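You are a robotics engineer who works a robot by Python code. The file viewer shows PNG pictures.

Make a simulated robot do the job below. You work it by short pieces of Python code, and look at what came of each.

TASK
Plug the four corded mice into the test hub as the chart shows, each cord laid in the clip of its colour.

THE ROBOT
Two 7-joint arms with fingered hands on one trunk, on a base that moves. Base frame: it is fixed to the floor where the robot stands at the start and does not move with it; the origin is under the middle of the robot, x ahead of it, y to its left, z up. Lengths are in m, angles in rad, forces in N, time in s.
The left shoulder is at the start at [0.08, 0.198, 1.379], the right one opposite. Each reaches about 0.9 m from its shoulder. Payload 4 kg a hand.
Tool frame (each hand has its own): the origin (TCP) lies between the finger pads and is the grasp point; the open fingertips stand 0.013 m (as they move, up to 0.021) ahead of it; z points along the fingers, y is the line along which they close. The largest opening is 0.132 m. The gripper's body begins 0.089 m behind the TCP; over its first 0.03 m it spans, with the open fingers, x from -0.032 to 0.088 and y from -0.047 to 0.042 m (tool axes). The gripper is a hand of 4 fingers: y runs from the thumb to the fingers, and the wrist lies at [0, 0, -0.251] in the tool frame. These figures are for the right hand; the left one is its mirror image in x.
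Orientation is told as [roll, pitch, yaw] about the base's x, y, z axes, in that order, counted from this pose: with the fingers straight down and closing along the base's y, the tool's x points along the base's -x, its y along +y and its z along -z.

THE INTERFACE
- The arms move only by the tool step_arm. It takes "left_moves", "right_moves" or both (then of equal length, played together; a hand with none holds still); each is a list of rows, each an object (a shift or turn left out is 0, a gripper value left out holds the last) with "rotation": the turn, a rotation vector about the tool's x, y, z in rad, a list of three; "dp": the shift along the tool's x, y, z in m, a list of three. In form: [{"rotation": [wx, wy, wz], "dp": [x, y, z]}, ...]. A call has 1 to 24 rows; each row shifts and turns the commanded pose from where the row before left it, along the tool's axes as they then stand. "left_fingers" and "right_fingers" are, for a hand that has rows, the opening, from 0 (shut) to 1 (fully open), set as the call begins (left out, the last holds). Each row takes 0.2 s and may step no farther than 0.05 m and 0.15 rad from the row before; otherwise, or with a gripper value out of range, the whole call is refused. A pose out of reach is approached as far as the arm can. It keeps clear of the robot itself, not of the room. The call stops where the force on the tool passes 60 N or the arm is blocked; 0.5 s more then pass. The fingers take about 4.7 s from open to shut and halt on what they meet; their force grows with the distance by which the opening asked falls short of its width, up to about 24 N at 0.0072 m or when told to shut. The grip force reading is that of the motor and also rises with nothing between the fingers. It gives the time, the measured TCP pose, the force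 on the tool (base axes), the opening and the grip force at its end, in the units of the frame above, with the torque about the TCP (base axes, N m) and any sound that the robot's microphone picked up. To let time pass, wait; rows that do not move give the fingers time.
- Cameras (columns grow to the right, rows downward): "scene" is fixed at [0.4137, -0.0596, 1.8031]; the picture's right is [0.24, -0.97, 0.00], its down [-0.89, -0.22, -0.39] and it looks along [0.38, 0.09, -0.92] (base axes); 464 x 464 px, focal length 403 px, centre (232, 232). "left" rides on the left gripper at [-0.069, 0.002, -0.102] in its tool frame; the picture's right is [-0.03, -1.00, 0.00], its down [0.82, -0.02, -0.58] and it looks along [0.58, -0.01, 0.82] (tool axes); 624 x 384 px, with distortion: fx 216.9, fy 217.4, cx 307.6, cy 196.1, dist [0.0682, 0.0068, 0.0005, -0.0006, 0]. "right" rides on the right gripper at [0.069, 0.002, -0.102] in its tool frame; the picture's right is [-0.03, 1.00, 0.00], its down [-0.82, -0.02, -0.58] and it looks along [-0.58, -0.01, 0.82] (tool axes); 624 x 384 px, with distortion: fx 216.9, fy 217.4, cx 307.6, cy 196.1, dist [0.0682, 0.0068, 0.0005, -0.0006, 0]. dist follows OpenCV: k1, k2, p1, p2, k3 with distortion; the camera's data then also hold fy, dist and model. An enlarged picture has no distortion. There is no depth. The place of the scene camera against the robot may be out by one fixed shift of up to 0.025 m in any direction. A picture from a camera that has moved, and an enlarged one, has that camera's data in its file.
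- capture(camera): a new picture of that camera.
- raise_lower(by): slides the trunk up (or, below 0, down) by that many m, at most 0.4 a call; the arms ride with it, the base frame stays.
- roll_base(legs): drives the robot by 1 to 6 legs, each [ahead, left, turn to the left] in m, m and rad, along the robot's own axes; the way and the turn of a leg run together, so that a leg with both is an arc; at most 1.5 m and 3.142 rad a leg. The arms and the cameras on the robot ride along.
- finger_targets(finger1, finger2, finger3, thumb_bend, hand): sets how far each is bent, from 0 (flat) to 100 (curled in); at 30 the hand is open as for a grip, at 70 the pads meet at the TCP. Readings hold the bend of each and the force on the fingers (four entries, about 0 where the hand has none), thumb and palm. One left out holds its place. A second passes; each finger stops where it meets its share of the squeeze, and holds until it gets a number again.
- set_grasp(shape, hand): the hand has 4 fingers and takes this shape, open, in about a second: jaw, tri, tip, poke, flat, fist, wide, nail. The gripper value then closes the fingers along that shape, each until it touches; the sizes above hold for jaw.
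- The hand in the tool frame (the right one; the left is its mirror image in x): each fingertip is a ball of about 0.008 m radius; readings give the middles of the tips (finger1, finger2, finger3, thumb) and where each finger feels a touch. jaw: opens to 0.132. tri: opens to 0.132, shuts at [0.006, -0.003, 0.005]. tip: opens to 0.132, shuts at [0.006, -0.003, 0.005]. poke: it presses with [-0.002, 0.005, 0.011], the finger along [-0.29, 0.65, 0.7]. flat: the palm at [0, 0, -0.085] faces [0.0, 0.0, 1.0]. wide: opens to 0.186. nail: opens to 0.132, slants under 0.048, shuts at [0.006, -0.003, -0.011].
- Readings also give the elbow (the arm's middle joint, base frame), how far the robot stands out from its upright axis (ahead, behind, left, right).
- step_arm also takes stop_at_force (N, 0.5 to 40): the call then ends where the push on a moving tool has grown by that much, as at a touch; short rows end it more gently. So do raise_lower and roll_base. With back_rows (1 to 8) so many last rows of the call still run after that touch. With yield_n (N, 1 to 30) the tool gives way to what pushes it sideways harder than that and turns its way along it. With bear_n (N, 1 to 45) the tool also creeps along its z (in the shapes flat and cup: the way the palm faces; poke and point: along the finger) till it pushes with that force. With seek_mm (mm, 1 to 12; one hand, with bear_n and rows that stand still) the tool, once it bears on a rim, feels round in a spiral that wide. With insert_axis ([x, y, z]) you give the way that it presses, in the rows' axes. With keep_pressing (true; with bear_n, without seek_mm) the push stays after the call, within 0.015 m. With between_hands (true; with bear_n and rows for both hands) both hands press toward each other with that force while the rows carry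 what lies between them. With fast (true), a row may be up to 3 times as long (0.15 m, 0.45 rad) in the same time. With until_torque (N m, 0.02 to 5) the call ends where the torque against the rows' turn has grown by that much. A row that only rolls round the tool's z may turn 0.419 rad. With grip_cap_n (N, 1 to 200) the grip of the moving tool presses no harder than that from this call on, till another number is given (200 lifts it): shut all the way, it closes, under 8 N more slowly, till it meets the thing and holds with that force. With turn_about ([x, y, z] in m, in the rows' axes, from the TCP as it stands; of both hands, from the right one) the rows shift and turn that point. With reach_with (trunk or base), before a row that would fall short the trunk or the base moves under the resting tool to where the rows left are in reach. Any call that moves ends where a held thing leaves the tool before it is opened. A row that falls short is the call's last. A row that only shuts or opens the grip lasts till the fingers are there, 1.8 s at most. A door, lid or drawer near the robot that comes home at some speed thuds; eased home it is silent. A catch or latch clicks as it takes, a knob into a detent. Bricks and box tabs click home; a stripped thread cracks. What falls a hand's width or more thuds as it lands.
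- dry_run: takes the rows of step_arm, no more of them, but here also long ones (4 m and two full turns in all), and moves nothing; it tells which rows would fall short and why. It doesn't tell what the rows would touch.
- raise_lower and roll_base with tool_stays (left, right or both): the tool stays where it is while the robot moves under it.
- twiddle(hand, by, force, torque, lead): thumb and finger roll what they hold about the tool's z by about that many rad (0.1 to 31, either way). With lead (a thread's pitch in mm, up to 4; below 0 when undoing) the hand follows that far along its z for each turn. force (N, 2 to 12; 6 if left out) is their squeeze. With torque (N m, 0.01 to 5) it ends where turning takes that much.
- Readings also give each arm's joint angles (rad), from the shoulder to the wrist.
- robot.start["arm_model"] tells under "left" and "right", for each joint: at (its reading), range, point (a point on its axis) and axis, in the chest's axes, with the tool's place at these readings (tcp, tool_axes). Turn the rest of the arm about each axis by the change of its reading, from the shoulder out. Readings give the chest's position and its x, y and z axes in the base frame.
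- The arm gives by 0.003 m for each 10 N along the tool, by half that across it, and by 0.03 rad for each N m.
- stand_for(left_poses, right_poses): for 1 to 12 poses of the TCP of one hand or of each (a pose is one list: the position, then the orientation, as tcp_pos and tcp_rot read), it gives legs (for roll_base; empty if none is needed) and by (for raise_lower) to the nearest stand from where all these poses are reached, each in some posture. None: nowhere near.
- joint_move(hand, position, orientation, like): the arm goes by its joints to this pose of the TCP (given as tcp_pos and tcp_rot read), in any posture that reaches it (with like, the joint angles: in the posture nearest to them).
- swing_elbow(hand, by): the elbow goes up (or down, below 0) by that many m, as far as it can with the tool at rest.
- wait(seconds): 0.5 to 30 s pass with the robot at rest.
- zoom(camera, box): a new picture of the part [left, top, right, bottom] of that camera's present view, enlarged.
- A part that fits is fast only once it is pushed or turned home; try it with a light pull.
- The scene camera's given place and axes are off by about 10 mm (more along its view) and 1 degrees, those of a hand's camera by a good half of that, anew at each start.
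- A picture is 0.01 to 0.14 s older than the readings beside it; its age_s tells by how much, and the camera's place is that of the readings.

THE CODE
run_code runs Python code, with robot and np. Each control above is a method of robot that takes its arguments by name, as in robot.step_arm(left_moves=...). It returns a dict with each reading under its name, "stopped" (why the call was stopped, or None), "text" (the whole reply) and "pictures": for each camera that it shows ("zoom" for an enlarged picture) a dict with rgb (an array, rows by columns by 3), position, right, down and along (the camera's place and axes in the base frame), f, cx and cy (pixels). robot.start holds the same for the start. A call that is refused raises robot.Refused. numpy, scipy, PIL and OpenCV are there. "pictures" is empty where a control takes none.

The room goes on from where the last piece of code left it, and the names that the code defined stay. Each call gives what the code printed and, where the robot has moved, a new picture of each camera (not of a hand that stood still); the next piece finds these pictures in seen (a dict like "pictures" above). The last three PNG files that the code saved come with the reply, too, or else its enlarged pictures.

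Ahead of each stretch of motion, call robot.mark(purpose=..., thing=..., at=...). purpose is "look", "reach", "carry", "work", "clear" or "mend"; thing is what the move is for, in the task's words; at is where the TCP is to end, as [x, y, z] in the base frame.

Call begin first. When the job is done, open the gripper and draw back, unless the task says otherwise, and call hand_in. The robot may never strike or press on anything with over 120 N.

Request:
begin()

```text
The code runs in /workdir/runs/start0.
clock: 0.0
left_tcp_pos: [0.3697, 0.122, 1.0279]
left_tcp_rot: [0.001, 0.0, 0.001]
left_force: [-0.9, 0.6, -0.1]
left_moment: [0.0, -0.02, 0.0]
left_finger_gap: 0.1322
left_grip_force: 0.1
left_shape: jaw
left_bend: [30.0, 30.0, 30.0, 30.0]
left_finger forces: [0.0, 0.1, 0.0, 0.0, 0.1, 0.0]
left_fingertips: [[-0.0181, 0.074, 0.006], [0.0183, 0.0741, 0.0048], [0.018, -0.0738, 0.0055], [-0.0179, -0.074, 0.0051]]
left_joint angles: [-0.257, -0.874, 1.607, 1.316, 1.887, 2.817, -2.569]
left_elbow: [0.0896, 0.1938, 1.1723]
right_tcp_pos: [0.3454, -0.1778, 1.0279]
right_tcp_rot: [-0.001, 0.0, -0.001]
right_force: [1.1, 0.1, -0.7]
right_moment: [0.02, -0.03, 0.02]
right_finger_gap: 0.1319
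right_grip_force: 0.0
right_shape: jaw
right_bend: [30.0, 30.0, 30.0, 30.0]
right_finger forces: [0.1, 0.1, 0.0, 0.0, 0.0, 0.0]
right_fingertips: [[0.0184, 0.0744, 0.0051], [-0.0185, 0.0743, 0.0048], [-0.0183, -0.0739, 0.0054], [0.0178, -0.0739, 0.0049]]
right_joint angles: [-0.075, -1.033, 1.611, 1.468, 1.902, 2.801, 0.407]
right_elbow: [0.0592, -0.1969, 1.1726]
trunk travel left (down, up): [-0.789, 0.051]
robot x, y, heading: [-0.0018, -0.0022, -0.001]
stands out: [0.464, 0.275, 0.296, 0.275]
chest position: [0.002, 0.0003, 1.379]
chest axes: [[1.0, 0.0, -0.0008], [0.0, 1.0, 0.0001], [0.0008, -0.0001, 1.0]]
at 0 s; pictures: scene, right, left
```

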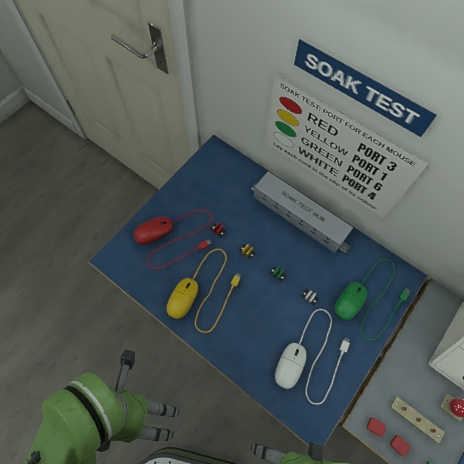

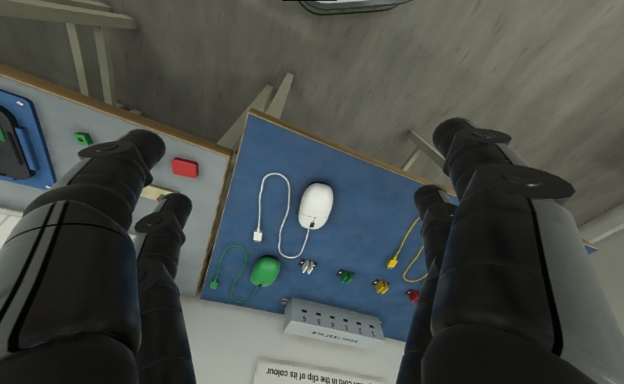

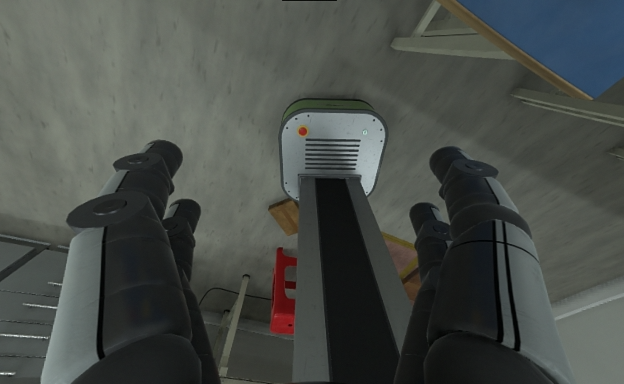

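```python
import numpy as np, cv2
from PIL import Image
print(robot.start.keys())
for k,v in robot.start['pictures'].items():
    print(k,{a:(b if a!='rgb' else b.shape) for a,b in v.items()})
print(robot.start['arm_model'])
z1=robot.zoom(camera='scene',box=[260,60,440,240])
z2=robot.zoom(camera='scene',box=[240,155,360,275])
z3=robot.zoom(camera='scene',box=[120,170,280,350])
print(z1.keys(), {a:(b if a!='rgb' else b.shape) for a,b in z1['pictures']['zoom'].items()})
```

```text
dict_keys(['stopped', 'text', 'clock', 'left_tcp_pos', 'left_tcp_rot', 'left_force', 'left_moment', 'left_finger_gap', 'left_grip_force', 'left_shape', 'left_bend', 'left_finger forces', 'left_fingertips', 'left_joint angles', 'left_elbow', 'right_tcp_pos', 'right_tcp_rot', 'right_force', 'right_moment', 'right_finger_gap', 'right_grip_force', 'right_shape', 'right_bend', 'right_finger forces', 'right_fingertips', 'right_joint angles', 'right_elbow', 'trunk travel left (down, up)', 'robot x, y, heading', 'stands out', 'chest position', 'chest axes', 'pictures', 'arm_model'])
scene {'position': array([ 0.4137, -0.0596,  1.8031]), 'right': array([ 0.2424, -0.9702,  0.    ]), 'down': array([-0.8929, -0.2231, -0.3911]), 'along': array([ 0.3794,  0.0948, -0.9203]), 'f': 403.4, 'cx': 232.0, 'cy': 232.0, 'age_s': 0.068, 'rgb': (464, 464, 3)}
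right {'position': array([ 0.2763, -0.1753,  1.1289]), 'right': array([0.026 , 0.9997, 0.    ]), 'down': array([ 0.8168, -0.0212,  0.5765]), 'along': array([ 0.5763, -0.0149, -0.8171]), 'f': 216.9, 'cx': 307.6, 'cy': 196.1, 'fy': 217.4, 'dist': array([ 0.0682,  0.0068,  0.0005, -0.0006,  0.    ]), 'model': 'radial', 'age_s': 0.075, 'rgb': (384, 624, 3)}
left {'position': array([0.4371, 0.1237, 1.1309]), 'right': array([ 0.0254, -0.9997, -0.0015]), 'down': array([-0.8153, -0.0215,  0.5787]), 'along': array([-0.5785, -0.0135, -0.8155]), 'f': 216.9, 'cx': 307.6, 'cy': 196.1, 'fy': 217.4, 'dist': array([ 0.0682,  0.0068,  0.0005, -0.0006,  0.    ]), 'model': 'radial', 'age_s': 0.077, 'rgb': (384, 624, 3)}
{'left': {'at': [-0.25639, -0.87493, 1.60797, 1.31668, 1.88688, 2.81731, -2.56895], 'range': [[-1.8675, 1.8675], [-1.15192, 2.16421], [-0.45379, 1.65806], [0.03491, 2.56563], [-2.86234, 2.86234], [-2.86234, 2.86234], [-3.00197, 3.00197]], 'point': [[0.0788, 0.1977, 0.1002], [0.0789, 0.1977, 0.0002], [-0.0457, 0.2303, -0.1076], [0.089, 0.195, -0.2082], [0.1888, 0.1689, -0.1951], [0.3669, 0.1222, -0.0993], [0.367, 0.1221, -0.1693]], 'axis': [[-0.0008, 0.0001, 1.0], [-0.2536, -0.9673, -0.0001], [-0.2536, -0.9673, -0.0001], [-0.2536, -0.9673, -0.0001], [-0.8581, 0.225, -0.4616], [-0.7284, 0.4692, 0.4993], [-0.0011, 0.0002, 1.0]], 'slides': [False, False, False, False, False, False, False], 'tcp': [0.3672, 0.1221, -0.3506], 'tool_axes': [[-1.0, -0.0001, -0.0011], [-0.0001, 1.0, -0.0002], [0.0011, -0.0002, -1.0]]}, 'right': {'at': [-0.07592, -1.03393, 1.61129, 1.46817, 1.90223, 2.80125, 0.40719], 'range': [[-1.8675, 1.8675], [-1.15192, 2.16421], [-0.45379, 1.65806], [0.03491, 2.56563], [-2.86234, 2.86234], [-2.86234, 2.86234], [-3.00197, 3.00197]], 'point': [[0.0788, -0.1974, 0.1003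], [0.0789, -0.1974, 0.0002], [-0.0649, -0.2084, -0.0858], [0.0566, -0.1991, -0.2067], [0.1596, -0.1913, -0.1941], [0.3436, -0.1773, -0.0991], [0.3437, -0.1773, -0.1691]], 'axis': [[0.0008, -0.0001, -1.0], [0.0758, -0.9971, 0.0002], [0.0758, -0.9971, 0.0002], [0.0758, -0.9971, 0.0002], [0.8865, 0.0675, 0.4578], [0.7958, 0.343, -0.499], [0.0013, 0.0003, -1.0]], 'slides': [False, False, False, False, False, False, False], 'tcp': [0.3439, -0.1772, -0.3504], 'tool_axes': [[-1.0, 0.0001, -0.0013], [0.0001, 1.0, 0.0003], [0.0013, 0.0003, -1.0]]}}
dict_keys(['stopped', 'text', '2.58 times; it has an f, cx and cy of its own', 'pictures']) {'position': array([ 0.4137, -0.0596,  1.8031]), 'right': array([ 0.2424, -0.9702,  0.    ]), 'down': array([-0.8929, -0.2231, -0.3911]), 'along': array([ 0.3794,  0.0948, -0.9203]), 'f': 1039.9, 'cx': -72.2, 'cy': 443.4, 'age_s': 0.068, 'rgb': (464, 464, 3)}
at 0 s; pictures: 002_zoom.png, 003_zoom.png, 004_zoom.png
```

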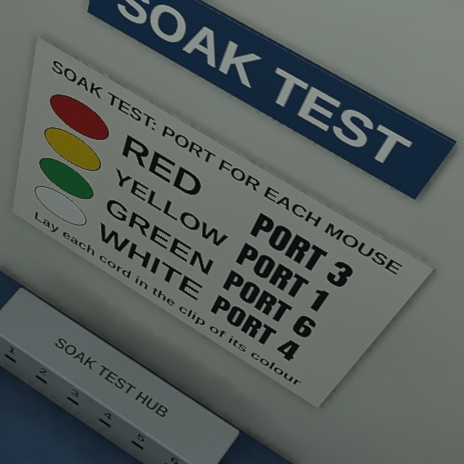

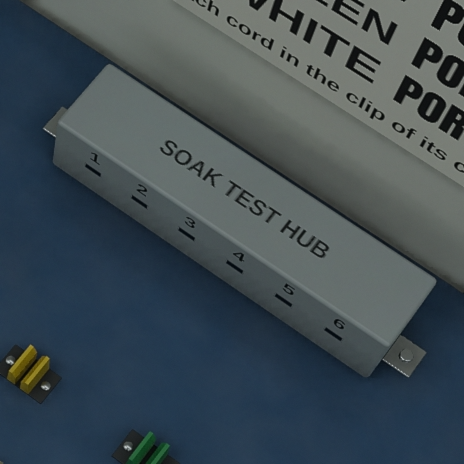

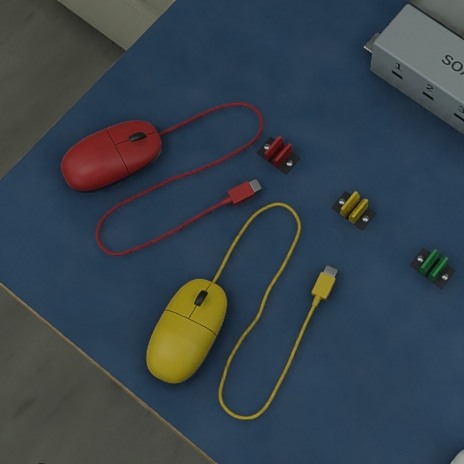

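```python
def zz(cam,box):
    return robot.zoom(camera=cam,box=box)['pictures']['zoom']
def save(name,ims,scale=1,cols=None):
    ims=[i['rgb'] if isinstance(i,dict) else i for i in ims]
    cols=cols or len(ims)
    rows=[]
    for i in range(0,len(ims),cols):
        r=ims[i:i+cols]
        while len(r)<cols: r.append(np.zeros_like(ims[0]))
        rows.append(np.concatenate(r,1))
    im=np.concatenate(rows,0).astype(np.uint8)
    if scale!=1: im=cv2.resize(im,None,fx=scale,fy=scale,interpolation=cv2.INTER_CUBIC)
    Image.fromarray(im).save(name)
def bx(c,r,h): return [c-h,r-h,c+h,r+h]
S={}
S['red']=zz('scene',bx(210,238,30));S['yel']=zz('scene',bx(240,268,30));S['wh']=zz('scene',bx(340,345,30));S['gr']=zz('scene',bx(400,295,30))
save('a.png',[S[k] for k in ['red','yel','wh','gr']],cols=2)
S['c']=zz('scene',bx(295,284,30));S['h1']=zz('scene',bx(275,195,30));S['h2']=zz('scene',bx(325,232,30));S['o']=zz('scene',[260,240,440,420])
save('b.png',[S[k] for k in ['c','h1','h2','o']],cols=2)
R0=zz('right',[190,160,430,360]);print(R0['rgb'].shape)
save('c.png',[R0],scale=2)
```

```text
(382, 624, 3)
at 0 s; pictures: a.png, b.png, c.png
```

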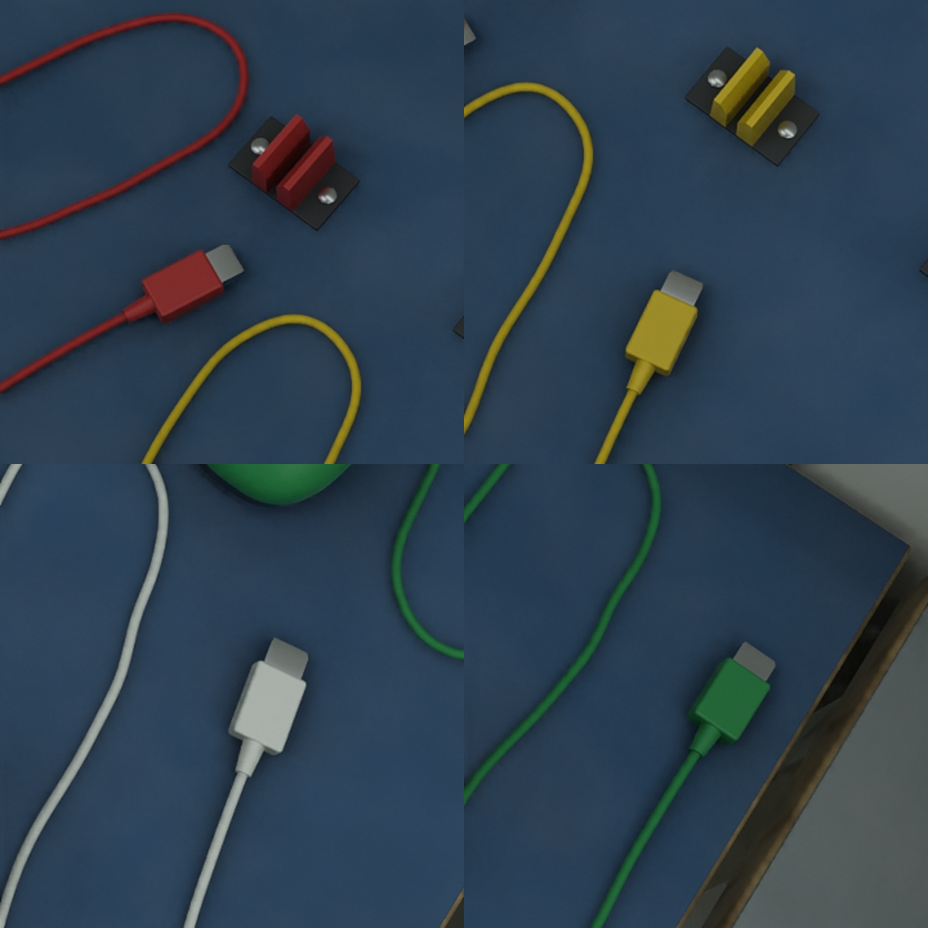

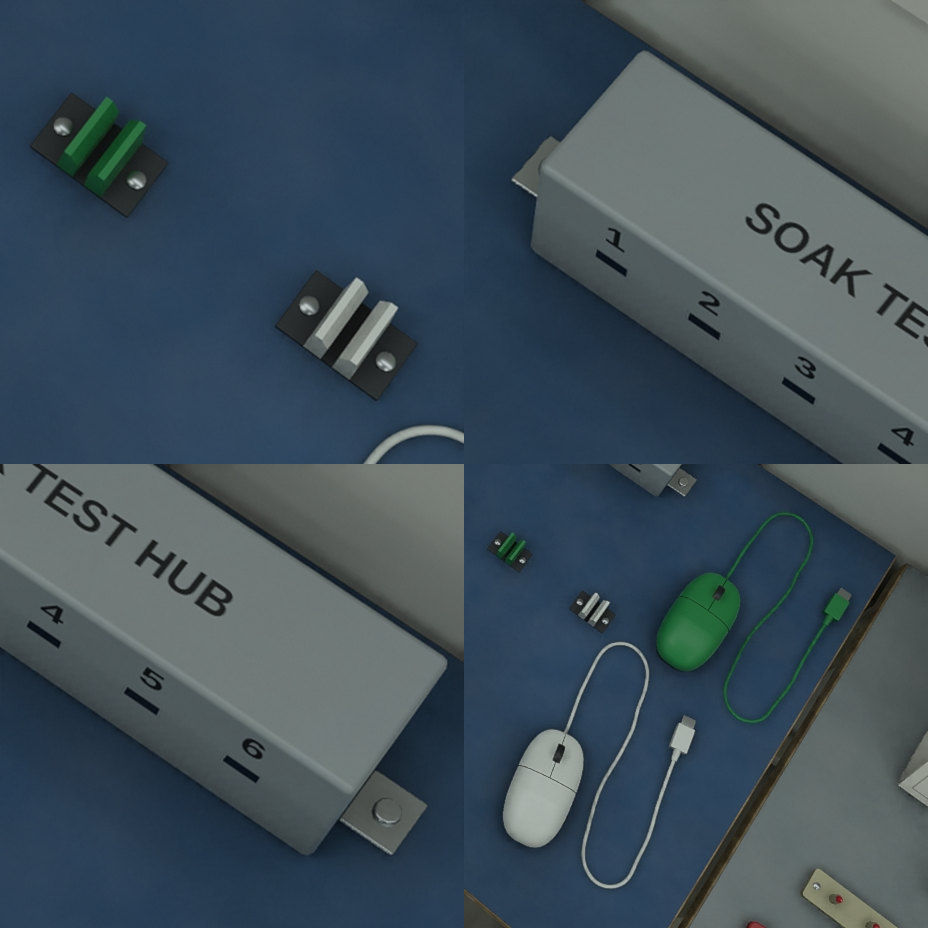

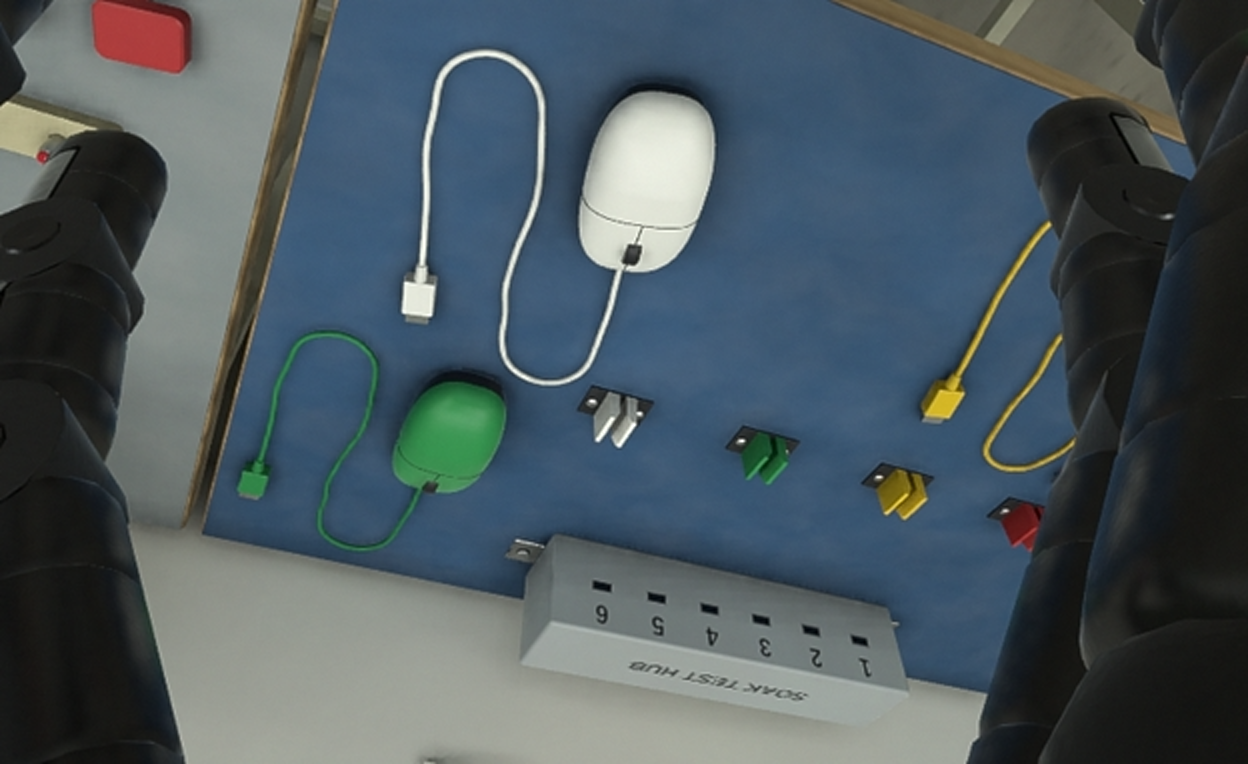

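```python
def bxh(c,r,h): return [c-h*1.625,r-h,c+h*1.625,r+h]
RZ={}
RZ['h']=zz('right',bxh(333,318,33))
RZ['c']=zz('right',bxh(326,272,22))
RZ['w']=zz('right',bxh(258,235,20))
RZ['y']=zz('right',bxh(392,277,25))
for k in RZ: print(k,RZ[k]['rgb'].shape,RZ[k]['f'],RZ[k]['cx'],RZ[k]['cy'],RZ[k]['along'])
save('a.png',[RZ['h']],scale=2)
save('b.png',[RZ['c']],scale=2)
save('c.png',[RZ['w']['rgb'][:380,:620],RZ['y']['rgb'][:380,:620]],cols=1)
```

```text
h (382, 624, 3) 1285.9 164.7 -509.0 [ 0.5763 -0.0149 -0.8171]
c (382, 624, 3) 1903.0 152.0 -465.3 [ 0.5763 -0.0149 -0.8171]
w (382, 624, 3) 2083.1 783.5 -179.3 [ 0.5763 -0.0149 -0.8171]
y (382, 624, 3) 1678.2 -326.1 -420.5 [ 0.5763 -0.0149 -0.8171]
at 0 s; pictures: a.png, b.png, c.png
```

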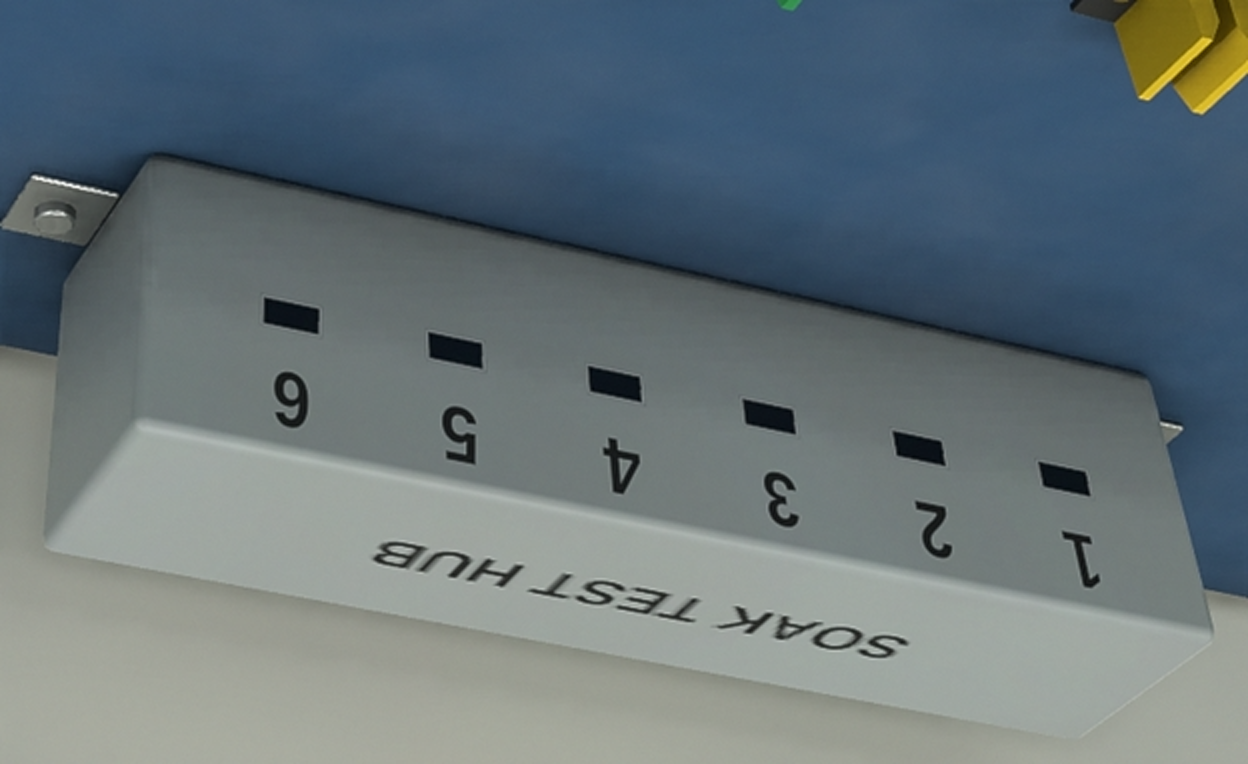

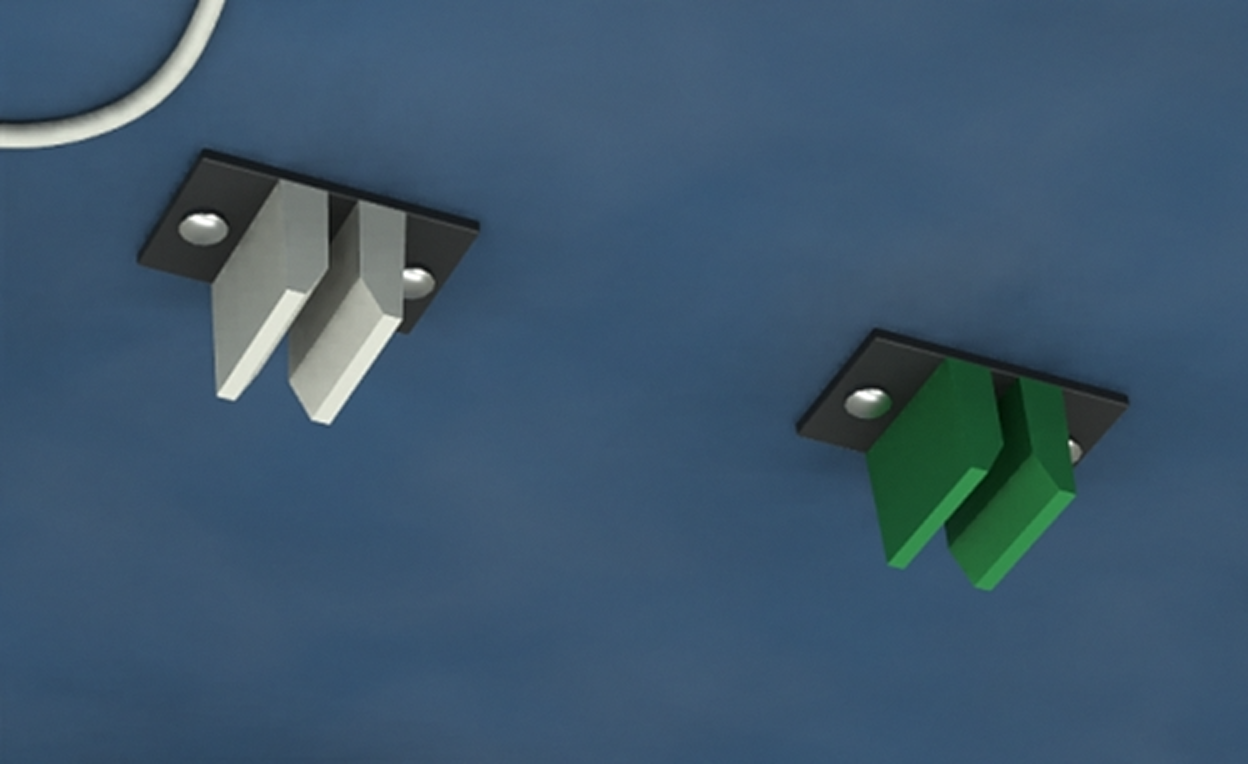

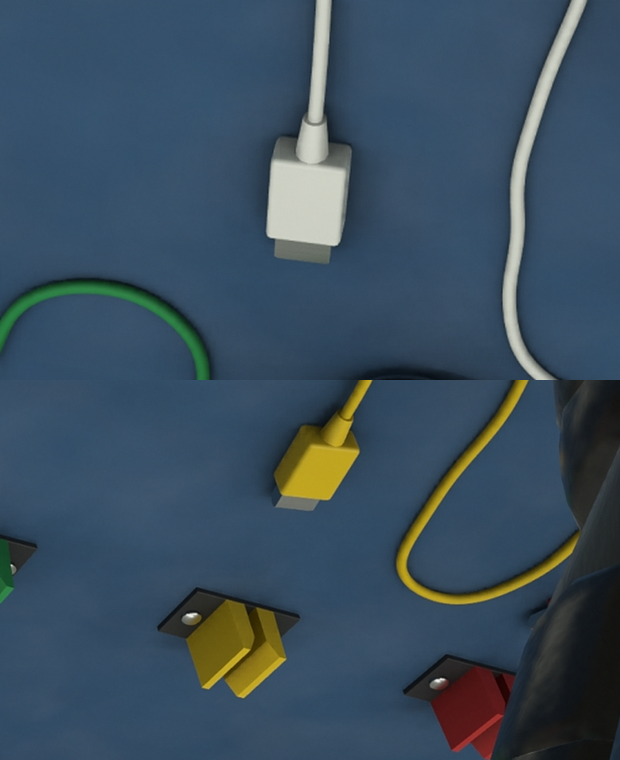

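```python
from scipy.spatial.transform import Rotation as Ro
from scipy.optimize import least_squares
np.set_printoptions(precision=4,suppress=True,linewidth=150)
def camR(p):
    M=np.stack([p['right'],p['down'],p['along']],1).astype(float)
    u,s,vt=np.linalg.svd(M); return u@vt
def nrm(p,uv):
    if 'dist' in p and p.get('dist') is not None:
        K=np.array([[p['f'],0,p['cx']],[0,p.get('fy',p['f']),p['cy']],[0,0,1]])
        x=cv2.undistortPoints(np.array([[uv]],float),K,np.array(p['dist']))[0,0]
    else:
        x=np.array([(uv[0]-p['cx'])/p['f'],(uv[1]-p['cy'])/p.get('fy',p['f'])])
    return np.array([x[0],x[1],1.])
def ray(p,uv):
    d=camR(p)@nrm(p,uv); return np.array(p['position'],float),d/np.linalg.norm(d)
def tri(*obs):
    A=np.zeros((3,3));b=np.zeros(3);rs=[ray(p,uv) for p,uv in obs]
    for o,d in rs:
        M=np.eye(3)-np.outer(d,d);A+=M;b+=M@o
    X=np.linalg.solve(A,b)
    return X,[np.linalg.norm(np.cross(X-o,d)) for o,d in rs]
def onz(p,uv,z):
    o,d=ray(p,uv); return o+d*(z-o[2])/d[2]
def proj(p,X):
    c=camR(p).T@(np.array(X)-p['position']);x=c[:2]/c[2]
    if 'dist' in p and p.get('dist') is not None:
        k1,k2,p1,p2,k3=p['dist'];r2=x@x
        x=x*(1+k1*r2+k2*r2*r2)+np.array([2*p1*x[0]*x[1]+p2*(r2+2*x[0]**2),p1*(r2+2*x[1]**2)+2*p2*x[0]*x[1]])
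    return np.array([p['cx']+p['f']*x[0],p['cy']+p.get('fy',p['f'])*x[1]])
h=lambda a,b:(a/2,b/2)
pairs={
'p1':((S['h1'],(612-464,263.5)),(RZ['h'],h(1064.5,479))),
'p2':((S['h1'],(704.5-464,326.5)),(RZ['h'],h(919.5,448.5))),
'p3':((S['h1'],(799-464,391.5)),(RZ['h'],h(769.5,416.5))),
'p4':((S['h2'],(44,634.5-464)),(RZ['h'],h(615,384))),
'p5':((S['h2'],(142,701.5-464)),(RZ['h'],h(455.5,350))),
'p6':((S['h2'],(241,769-464)),(RZ['h'],h(291.5,315.5))),
'wsR':((S['c'],(386,362)),(RZ['c'],h(203,228))),
'wsL':((S['c'],(309,306)),(RZ['c'],h(412,283))),
'gsR':((S['c'],(136.5,180.5)),(RZ['c'],h(868,403))),
'ysR':((S['yel'],(787.5-464,129.5)),(RZ['y'],(191,619-380))),
'rsR':((S['red'],(327.5,196)),(RZ['y'],(439,684-380))),
'wcNR':((S['c'],(377,400)),(RZ['c'],h(204,152))),
'wcNL':((S['c'],(276,327)),(RZ['c'],h(480,224))),
'wcFR':((S['c'],(417,344)),(RZ['c'],h(138,262))),
'hubscrew':((S['h2'],(388,811-464)),(RZ['h'],h(55,222))),
'hubTFR':((S['h2'],(349,791-464)),(RZ['h'],h(140,422))),
'hubTFL':((S['h1'],(541-464,168)),(RZ['h'],h(1213,635))),
'wtipR':((S['wh'],(308,653-464)),(RZ['w'],(275,259))),
'wtipL':((S['wh'],(275,638-464)),(RZ['w'],(329,264))),
}
P0={}
for k,v in pairs.items():
    X,e=tri(*v);P0[k]=X;print(k,X,np.round(e,4))
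```

```text
p1 [ 0.9278 -0.0185  0.8332] [0.0022 0.0022]
p2 [ 0.9115 -0.0549  0.8334] [0.0022 0.0022]
p3 [ 0.8949 -0.0913  0.8336] [0.0022 0.0022]
p4 [ 0.8788 -0.1277  0.8336] [0.0021 0.0021]
p5 [ 0.8625 -0.1641  0.8337] [0.0021 0.0021]
p6 [ 0.8464 -0.2004  0.8337] [0.0019 0.0019]
wsR [ 0.6936 -0.2017  0.8045] [0.0022 0.0022]
wsL [ 0.7057 -0.1741  0.8048] [0.0023 0.0023]
gsR [ 0.7334 -0.1113  0.805 ] [0.0023 0.0023]
ysR [ 0.774  -0.021   0.8049] [0.0022 0.0022]
rsR [0.8142 0.0692 0.8047] [0.0021 0.0021]
wcNR [ 0.6813 -0.2012  0.802 ] [0.0023 0.0023]
wcNL [ 0.6968 -0.1651  0.8023] [0.0025 0.0025]
wcFR [ 0.7024 -0.2108  0.803 ] [0.0021 0.0021]
hubscrew [ 0.8557 -0.2559  0.8063] [0.0016 0.0016]
hubTFR [ 0.8349 -0.2315  0.8616] [0.0018 0.0018]
hubTFL [0.9433 0.0118 0.8611] [0.002 0.002]
wtipR [ 0.6206 -0.2993  0.8061] [0.0016 0.0016]
wtipL [ 0.6227 -0.2881  0.806 ] [0.0022 0.0022]
at 0 s; pictures: none, as the robot has not moved
```

```python
ZT=0.801
d=P0['p1']-P0['p6'];V=np.array([d[0],d[1],0]);V/=np.linalg.norm(V);U=np.array([V[1],-V[0],0]);W=np.array([0,0,1.])
O=(P0['p1']+P0['p6'])/2;O[2]=ZT
YAW=np.arctan2(U[1],U[0]);print(U,V,O,YAW)
T=np.stack([U,V,W],1)
tb=lambda X:T.T@(np.array(X)-O)
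bs=lambda x:O+T@np.array(x,float)
for k in P0: print(k,tb(P0[k]))
print('robot',tb([0,0,0]))
def projN(p,X):
    c=(X-p['position'])@camR(p);x=c[...,:2]/c[...,2:]
    if p.get('dist') is not None:
        k1,k2,p1,p2,k3=p['dist'];r2=(x**2).sum(-1,keepdims=True)
        x=x*(1+k1*r2+k2*r2*r2)
    return np.stack([p['cx']+p['f']*x[...,0],p['cy']+p.get('fy',p['f'])*x[...,1]],-1),c[...,2]
def topmap(name,ur=(-0.48,0.14),vr=(-0.44,0.44),res=0.0007,z=0.003,pics=None,grid=0.05,ret=False):
    us=np.arange(ur[1],ur[0],-res);vs=np.arange(vr[1],vr[0],-res)
    vv,uu=np.meshgrid(vs,us);X=O+uu[...,None]*U+vv[...,None]*V+z*W
    if pics is None:
        p=robot.start['pictures']['scene'];uv,_=projN(p,X)
        c0,r0=np.clip(uv.reshape(-1,2).min(0),0,464);c1,r1=np.clip(uv.reshape(-1,2).max(0),0,464)
        pics=[];st=110 if res>0.0005 else 70
        for c in np.arange(c0,c1,st):
            for r in np.arange(r0,r1,st):
                m=(uv[...,0]>=c)&(uv[...,0]<=c+st)&(uv[...,1]>=r)&(uv[...,1]<=r+st)
                if m.any():
                    cc=min(max(c-2,0),464-st-4);rr=min(max(r-2,0),464-st-4)
                    pics.append(zz('scene',[float(cc),float(rr),float(cc+st+4),float(rr+st+4)]))
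    out=np.zeros(X.shape,np.uint8)
    for p in pics:
        uv,dz=projN(p,X);H_,W_=p['rgb'].shape[:2]
        m=(uv[...,0]>1)&(uv[...,0]<W_-2)&(uv[...,1]>1)&(uv[...,1]<H_-2)&(dz>0)
        im=cv2.remap(np.ascontiguousarray(p['rgb']).astype(np.uint8),(uv[...,0]-.5).astype(np.float32),(uv[...,1]-.5).astype(np.float32),cv2.INTER_LINEAR)
        out[m]=im[m]
    out=np.clip(out.astype(float)*1.35,0,255).astype(np.uint8)
    raw=out.copy()
    if grid:
        ov=out.copy()
        for g in np.arange(np.ceil(ur[0]/grid),ur[1]/grid)*grid:
            r=int(round((ur[1]-g)/res));cv2.line(ov,(0,r),(ov.shape[1],r),(255,255,255),1);cv2.putText(out,'%.2f'%g,(2,r-2),0,0.4,(255,255,255),1);cv2.putText(ov,'%.2f'%g,(2,r-2),0,0.4,(255,255,255),1)
        for g in np.arange(np.ceil(vr[0]/grid),vr[1]/grid)*grid:
            c=int(round((vr[1]-g)/res));cv2.line(ov,(c,0),(c,ov.shape[0]),(255,255,255),1);cv2.putText(out,'%.2f'%g,(c+2,12),0,0.4,(255,255,255),1);cv2.putText(ov,'%.2f'%g,(c+2,12),0,0.4,(255,255,255),1)
        out=cv2.addWeighted(out,0.8,ov,0.2,0)
    Image.fromarray(out).save(name)
    return raw
M0=topmap('map.png')
```

```text
[ 0.9128 -0.4084  0.    ] [0.4084 0.9128 0.    ] [ 0.8871 -0.1095  0.801 ] -0.42074414604258675
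p1 [-0.      0.0996  0.0322]
p2 [-0.      0.0598  0.0324]
p3 [-0.0002  0.0198  0.0326]
p4 [-0.0001 -0.02    0.0326]
p5 [-0.0001 -0.0599  0.0327]
p6 [ 0.     -0.0996  0.0327]
wsR [-0.1389 -0.1632  0.0035]
wsL [-0.1392 -0.1331  0.0038]
gsR [-0.1395 -0.0644  0.004 ]
ysR [-0.1393  0.0346  0.0039]
rsR [-0.1395  0.1334  0.0037]
wcNR [-0.1504 -0.1678  0.001 ]
wcNL [-0.151  -0.1284  0.0013]
wcFR [-0.1272 -0.1679  0.002 ]
hubscrew [ 0.0311 -0.1465  0.0053]
hubTFR [ 0.0022 -0.1327  0.0606]
hubTFL [0.0018 0.1336 0.0601]
wtipR [-0.1657 -0.2821  0.0051]
wtipL [-0.1684 -0.271   0.005 ]
robot [-0.8544 -0.2624 -0.801 ]
at 0 s; pictures: map.png
```

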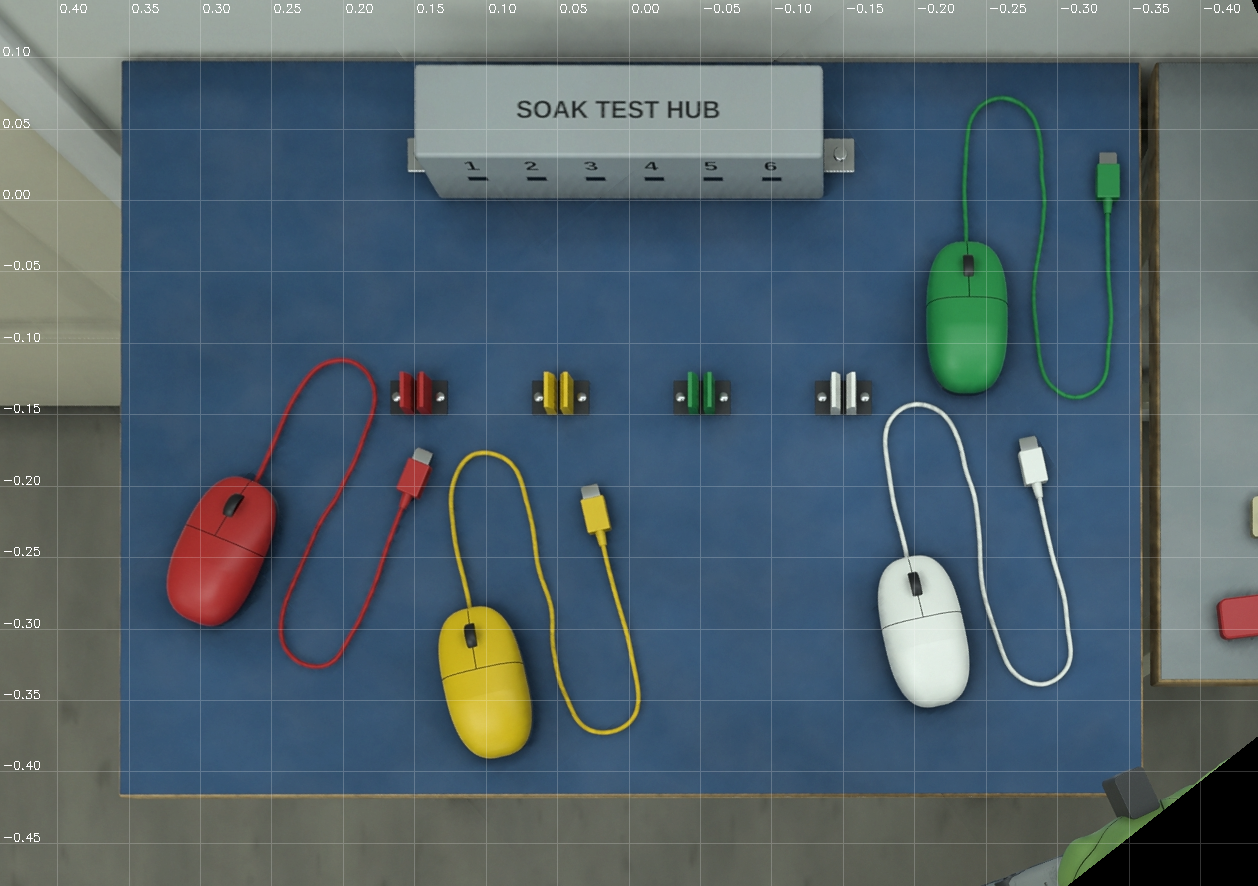

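```python
L0=robot.start['pictures']['left'];Rr0=robot.start['pictures']['right']
a=zz('left',[260,0,624,224]);b=zz('right',[180,0,480,185])
save('a.png',[a],scale=2);save('b.png',[b],scale=2)
for p,uv in [(L0,(393,44)),(L0,(513,93)),(Rr0,(290,76)),(Rr0,(268,88)),(Rr0,(410,132))]:
    print(uv,tb(onz(p,uv,0)))
def pose(u,v,w,yaw=0): return [float(x) for x in list(bs([u,v,w]))+[0,0,YAW+yaw]]
ps=[pose(0.012,-0.335,0.005),pose(-0.195,0.15,0.005,-0.4),pose(-0.014,0.1,0.03),pose(-0.014,-0.1,0.03),pose(-0.19,-0.28,0.005,0.2),pose(-0.25,-0.05,0.1)]
r=robot.stand_for(right_poses=ps);print(r['text'])
r=robot.stand_for(right_poses=ps[1:]);print(r['text'])
```

```text
(393, 44) [-0.3796 -0.3022 -0.801 ]
(513, 93) [-0.3114 -0.9089 -0.801 ]
(290, 76) [-0.3764 -0.3312 -0.801 ]
(268, 88) [-0.2915 -0.4092 -0.801 ]
(410, 132) [-0.3746  0.331  -0.801 ]
legs: [[0.375, 0.075, 0.0]]
by: -0.1
legs: [[0.375, 0.075, 0.0]]
by: -0.1
at 0 s; pictures: scene, a.png, b.png
```

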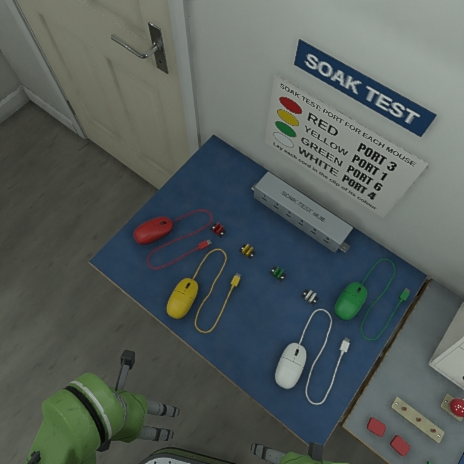

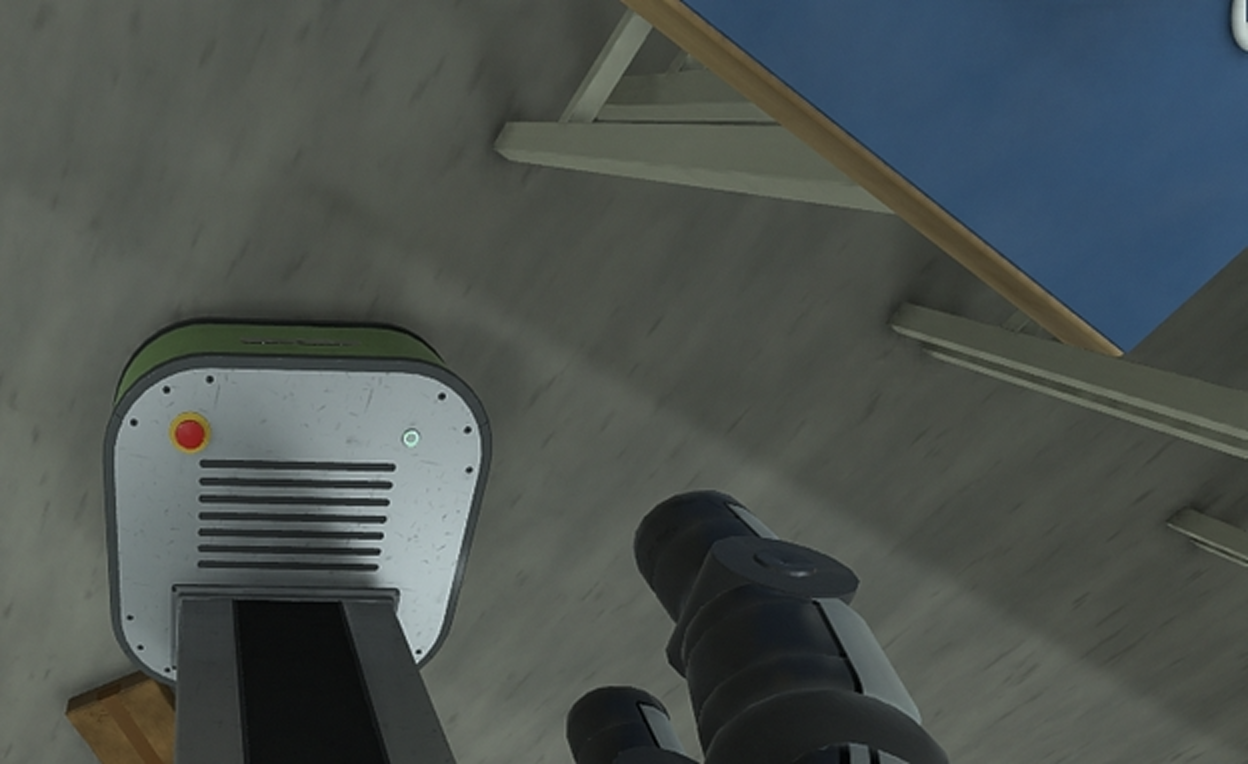

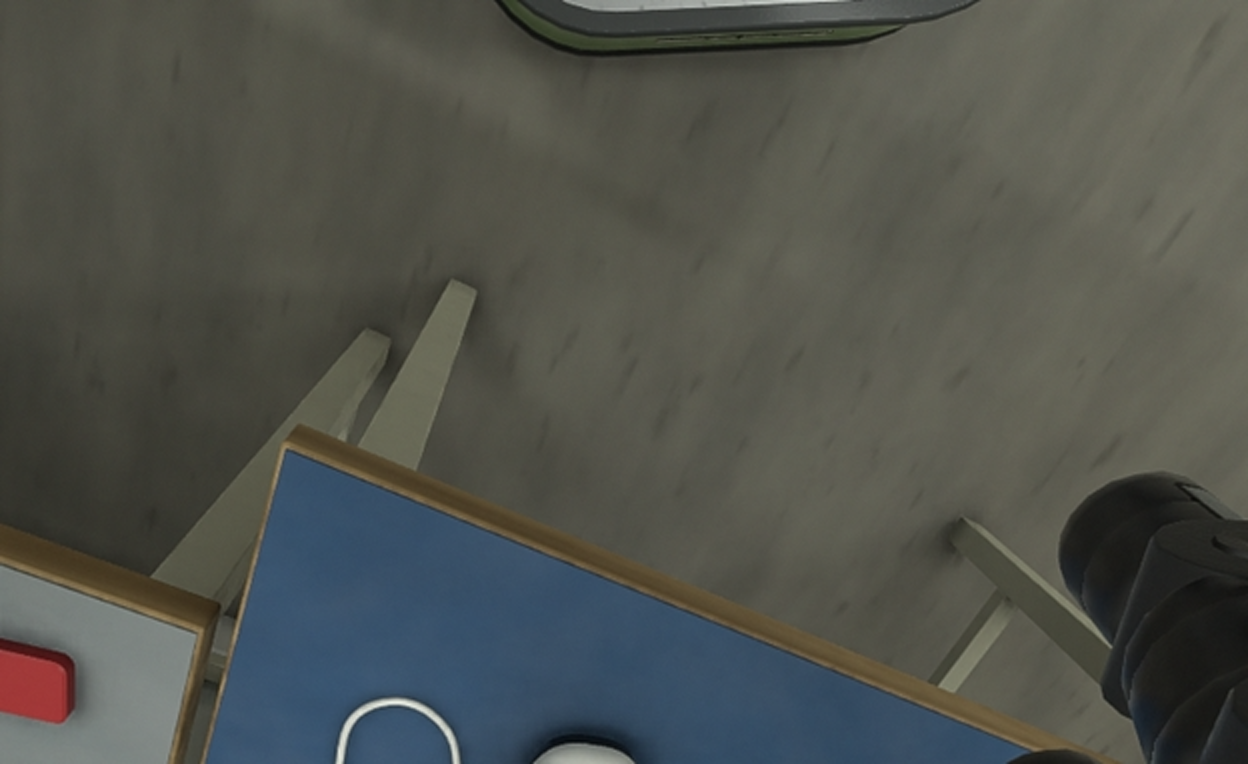

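```python
AM=robot.start['arm_model']
R0m=np.diag([-1.,1,-1])
def rpy2R(r): return Ro.from_euler('xyz',r).as_matrix()@R0m
def R2rpy(R): return Ro.from_matrix(R@R0m).as_euler('xyz')
def fk(hand,q):
    m=AM[hand];R=np.eye(3);t=np.zeros(3);pts=[]
    for i in range(7):
        p=np.array(m['point'][i]);pts.append(R@p+t)
        a=np.array(m['axis'][i]);Ri=Ro.from_rotvec(a/np.linalg.norm(a)*(q[i]-m['at'][i])).as_matrix()
        t=t+R@(p-Ri@p);R=R@Ri
    return R@np.array(m['tcp'])+t,R@np.array(m['tool_axes']).T,pts
def ik(hand,p,R,q0=None):
    m=AM[hand];lo,hi=np.array(m['range']).T;q0=np.array(m['at'] if q0 is None else q0)
    def f(q):
        a,b,_=fk(hand,q);return np.r_[a-p,0.3*Ro.from_matrix(b@R.T).as_rotvec(),0.001*(q-q0)]
    s=least_squares(f,np.clip(q0,lo+.021,hi-.021),bounds=(lo+.02,hi-.02));return s.x,np.linalg.norm(s.fun[:6])
for bu,dz in [(-0.615,-0.12),(-0.615,-0.16),(-0.6,-0.14)]:
    print(bu,dz)
    for (u,v,w,y) in [(0.012,-0.335,0.0,0),(-0.195,0.15,0.0,-0.4),(-0.014,0.1,0.03,0),(-0.014,-0.1,0.03,0),(-0.19,-0.28,0.0,0.2),(-0.25,-0.05,0.1,0),(-0.1,0.15,0,0)]:
        q,e=ik('right',np.array([u-bu,v,ZT+w-1.379-dz]),rpy2R([0,0,y]));print('  ',(u,v,w,y),q.round(2),round(e,4))
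    for u in [0.0,0.02,0.04,0.06]:
        q,e=ik('right',np.array([u-bu,0.1,ZT+0.03-1.379-dz]),rpy2R([0,0,0]));print('   lim',u,round(e,4))
```

```text
-0.615 -0.12
   (0.012, -0.335, 0.0, 0) [0.25 0.6  0.45 0.58 2.48 2.   0.66] 0.0
   (-0.195, 0.15, 0.0, -0.4) [-0.79  0.18  0.7   0.93  2.31  2.28  1.94] 0.0
   (-0.014, 0.1, 0.03, 0) [-0.52  0.87  0.23  0.5   2.5   1.96  1.45] 0.0001
   (-0.014, -0.1, 0.03, 0) [-0.18  0.38  0.67  0.74  2.34  2.25  0.95] 0.0
   (-0.19, -0.28, 0.0, 0.2) [ 0.23 -0.51  1.19  1.16  2.28  2.33  0.27] 0.0
   (-0.25, -0.05, 0.1, 0) [-0.48 -0.72  1.52  1.25  1.86  2.84  0.77] 0.0
   (-0.1, 0.15, 0, 0) [-0.67  0.56  0.46  0.65  2.45  2.05  1.55] 0.0
   lim 0.0 0.0001
   lim 0.02 0.0063
   lim 0.04 0.0196
   lim 0.06 0.0331
-0.615 -0.16
   (0.012, -0.335, 0.0, 0) [0.25 0.57 0.55 0.62 2.39 2.16 0.57] 0.0
   (-0.195, 0.15, 0.0, -0.4) [-0.79  0.19  0.74  0.99  2.18  2.47  1.8 ] 0.0
   (-0.014, 0.1, 0.03, 0) [-0.52  0.84  0.33  0.55  2.41  2.12  1.36] 0.0
   (-0.014, -0.1, 0.03, 0) [-0.18  0.38  0.74  0.76  2.23  2.41  0.84] 0.0
   (-0.19, -0.28, 0.0, 0.2) [ 0.23 -0.54  1.32  1.14  2.17  2.49  0.16] 0.0
   (-0.25, -0.05, 0.1, 0) [-0.48 -0.78  1.64  1.24  1.86  2.84  0.77] 0.0179
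   (-0.1, 0.15, 0, 0) [-0.67  0.54  0.53  0.69  2.36  2.21  1.46] 0.0
   lim 0.0 0.0001
   lim 0.02 0.0002
   lim 0.04 0.0122
   lim 0.06 0.0258
-0.6 -0.14
   (0.012, -0.335, 0.0, 0) [0.25 0.49 0.59 0.65 2.41 2.13 0.58] 0.0
   (-0.195, 0.15, 0.0, -0.4) [-0.82  0.13  0.75  1.    2.23  2.4   1.88] 0.0
   (-0.014, 0.1, 0.03, 0) [-0.53  0.74  0.38  0.58  2.42  2.11  1.38] 0.0
   (-0.014, -0.1, 0.03, 0) [-0.19  0.3   0.77  0.79  2.25  2.37  0.87] 0.0
   (-0.19, -0.28, 0.0, 0.2) [ 0.24 -0.6   1.28  1.2   2.22  2.41  0.21] 0.0
   (-0.25, -0.05, 0.1, 0) [-0.5  -0.84  1.64  1.27  1.86  2.84  0.79] 0.0045
   (-0.1, 0.15, 0, 0) [-0.69  0.47  0.56  0.72  2.38  2.17  1.5 ] 0.0
   lim 0.0 0.0001
   lim 0.02 0.0001
   lim 0.04 0.0057
   lim 0.06 0.019
at 0 s; pictures: none, as the robot has not moved
```

```python
for bxy,dz in [((0.29,0.12),-0.06),((0.29,0.12),-0.09)]:
    print(bxy,dz,tb([bxy[0],bxy[1],0]))
    ch=np.array([bxy[0],bxy[1],1.379+dz])
    for (u,v,w,y) in [(0.012,-0.335,0.0,0),(-0.195,0.15,0.0,-0.4),(-0.014,0.1,0.03,0),(0.03,0.1,0.03,0),(-0.014,-0.1,0.03,0),(-0.19,-0.28,0.0,0.2),(-0.19,-0.28,0.1,0.2),(-0.25,-0.05,0.12,0),(-0.1,0.15,0,0),(-0.1,0.1,0,-1.2),(-0.1,-0.1,0,1.2)]:
        q,e=ik('right',bs([u,v,w])-ch,rpy2R([0,0,YAW+y]));print('  ',(u,v,w,y),q.round(2),round(e,4))
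    # left hand parked at the table's left, camera towards the hub
    Rl=Ro.from_rotvec(U*(-0.3)).as_matrix()@rpy2R([0,0,YAW+np.pi/2+0.15])
    q,e=ik('left',bs([-0.17,0.37,0.15])-ch,Rl);print('left',q.round(2),e,'cam',tb(bs([-0.17,0.37,0.15])+Rl@[-0.069,0.002,-0.102]),T.T@Rl@[0.58,-0.01,0.82])
```

```text
(0.29, 0.12) -0.06 [-0.6387 -0.0344 -0.801 ]
   (0.012, -0.335, 0.0, 0) [0.72 0.37 0.54 0.65 2.53 1.91 0.66] 0.0
   (-0.195, 0.15, 0.0, -0.4) [-0.43 -0.02  0.73  0.99  2.42  2.1   2.1 ] 0.0
   (-0.014, 0.1, 0.03, 0) [-0.12  0.53  0.44  0.63  2.5   1.95  1.47] 0.0
   (0.03, 0.1, 0.03, 0) [-0.08  0.86  0.14  0.46  2.6   1.77  1.52] 0.0001
   (-0.014, -0.1, 0.03, 0) [0.25 0.12 0.76 0.84 2.41 2.13 1.01] 0.0
   (-0.19, -0.28, 0.0, 0.2) [ 0.74 -0.65  1.11  1.24  2.43  2.09  0.34] 0.0
   (-0.19, -0.28, 0.1, 0.2) [ 0.74 -0.76  1.39  1.29  2.18  2.47  0.09] 0.0
   (-0.25, -0.05, 0.12, 0) [-0.09 -0.81  1.25  1.6   1.92  2.78  0.86] 0.0
   (-0.1, 0.15, 0, 0) [-0.29  0.31  0.55  0.74  2.5   1.96  1.64] 0.0
   (-0.1, 0.1, 0, -1.2) [-0.21  0.17  0.6   0.9   2.45  2.05  2.71] 0.0
   (-0.1, -0.1, 0, 1.2) [ 0.21 -0.3   1.02  0.96  2.45  2.06 -0.12] 0.0
left [ 0.09  0.51  0.57  0.83  2.21  2.78 -1.46] 2.537068437306481e-05 cam [-0.1823  0.465   0.2274] [ 0.0966 -0.7888 -0.6143]
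(0.29, 0.12) -0.09 [-0.6387 -0.0344 -0.801 ]
   (0.012, -0.335, 0.0, 0) [0.72 0.34 0.62 0.69 2.47 2.03 0.6 ] 0.0
   (-0.195, 0.15, 0.0, -0.4) [-0.43 -0.03  0.77  1.04  2.34  2.24  2.02] 0.0
   (-0.014, 0.1, 0.03, 0) [-0.12  0.51  0.51  0.67  2.44  2.08  1.41] 0.0
   (0.03, 0.1, 0.03, 0) [-0.08  0.79  0.26  0.52  2.53  1.91  1.46] 0.0001
   (-0.014, -0.1, 0.03, 0) [0.25 0.11 0.82 0.87 2.33 2.25 0.93] 0.0
   (-0.19, -0.28, 0.0, 0.2) [ 0.74 -0.68  1.18  1.27  2.36  2.21  0.27] 0.0
   (-0.19, -0.28, 0.1, 0.2) [ 0.74 -0.81  1.52  1.25  2.1   2.57  0.01] 0.0
   (-0.25, -0.05, 0.12, 0) [-0.09 -0.92  1.46  1.51  1.86  2.84  0.8 ] 0.0
   (-0.1, 0.15, 0, 0) [-0.29  0.29  0.62  0.78  2.44  2.08  1.58] 0.0
   (-0.1, 0.1, 0, -1.2) [-0.21  0.16  0.64  0.96  2.37  2.19  2.63] 0.0
   (-0.1, -0.1, 0, 1.2) [ 0.21 -0.33  1.1   0.97  2.38  2.17 -0.18] 0.0
left [ 0.09  0.48  0.76  0.69  2.16  2.84 -1.51] 1.916685606764763e-05 cam [-0.1823  0.465   0.2274] [ 0.0966 -0.7888 -0.6143]
at 0 s; pictures: none, as the robot has not moved
```

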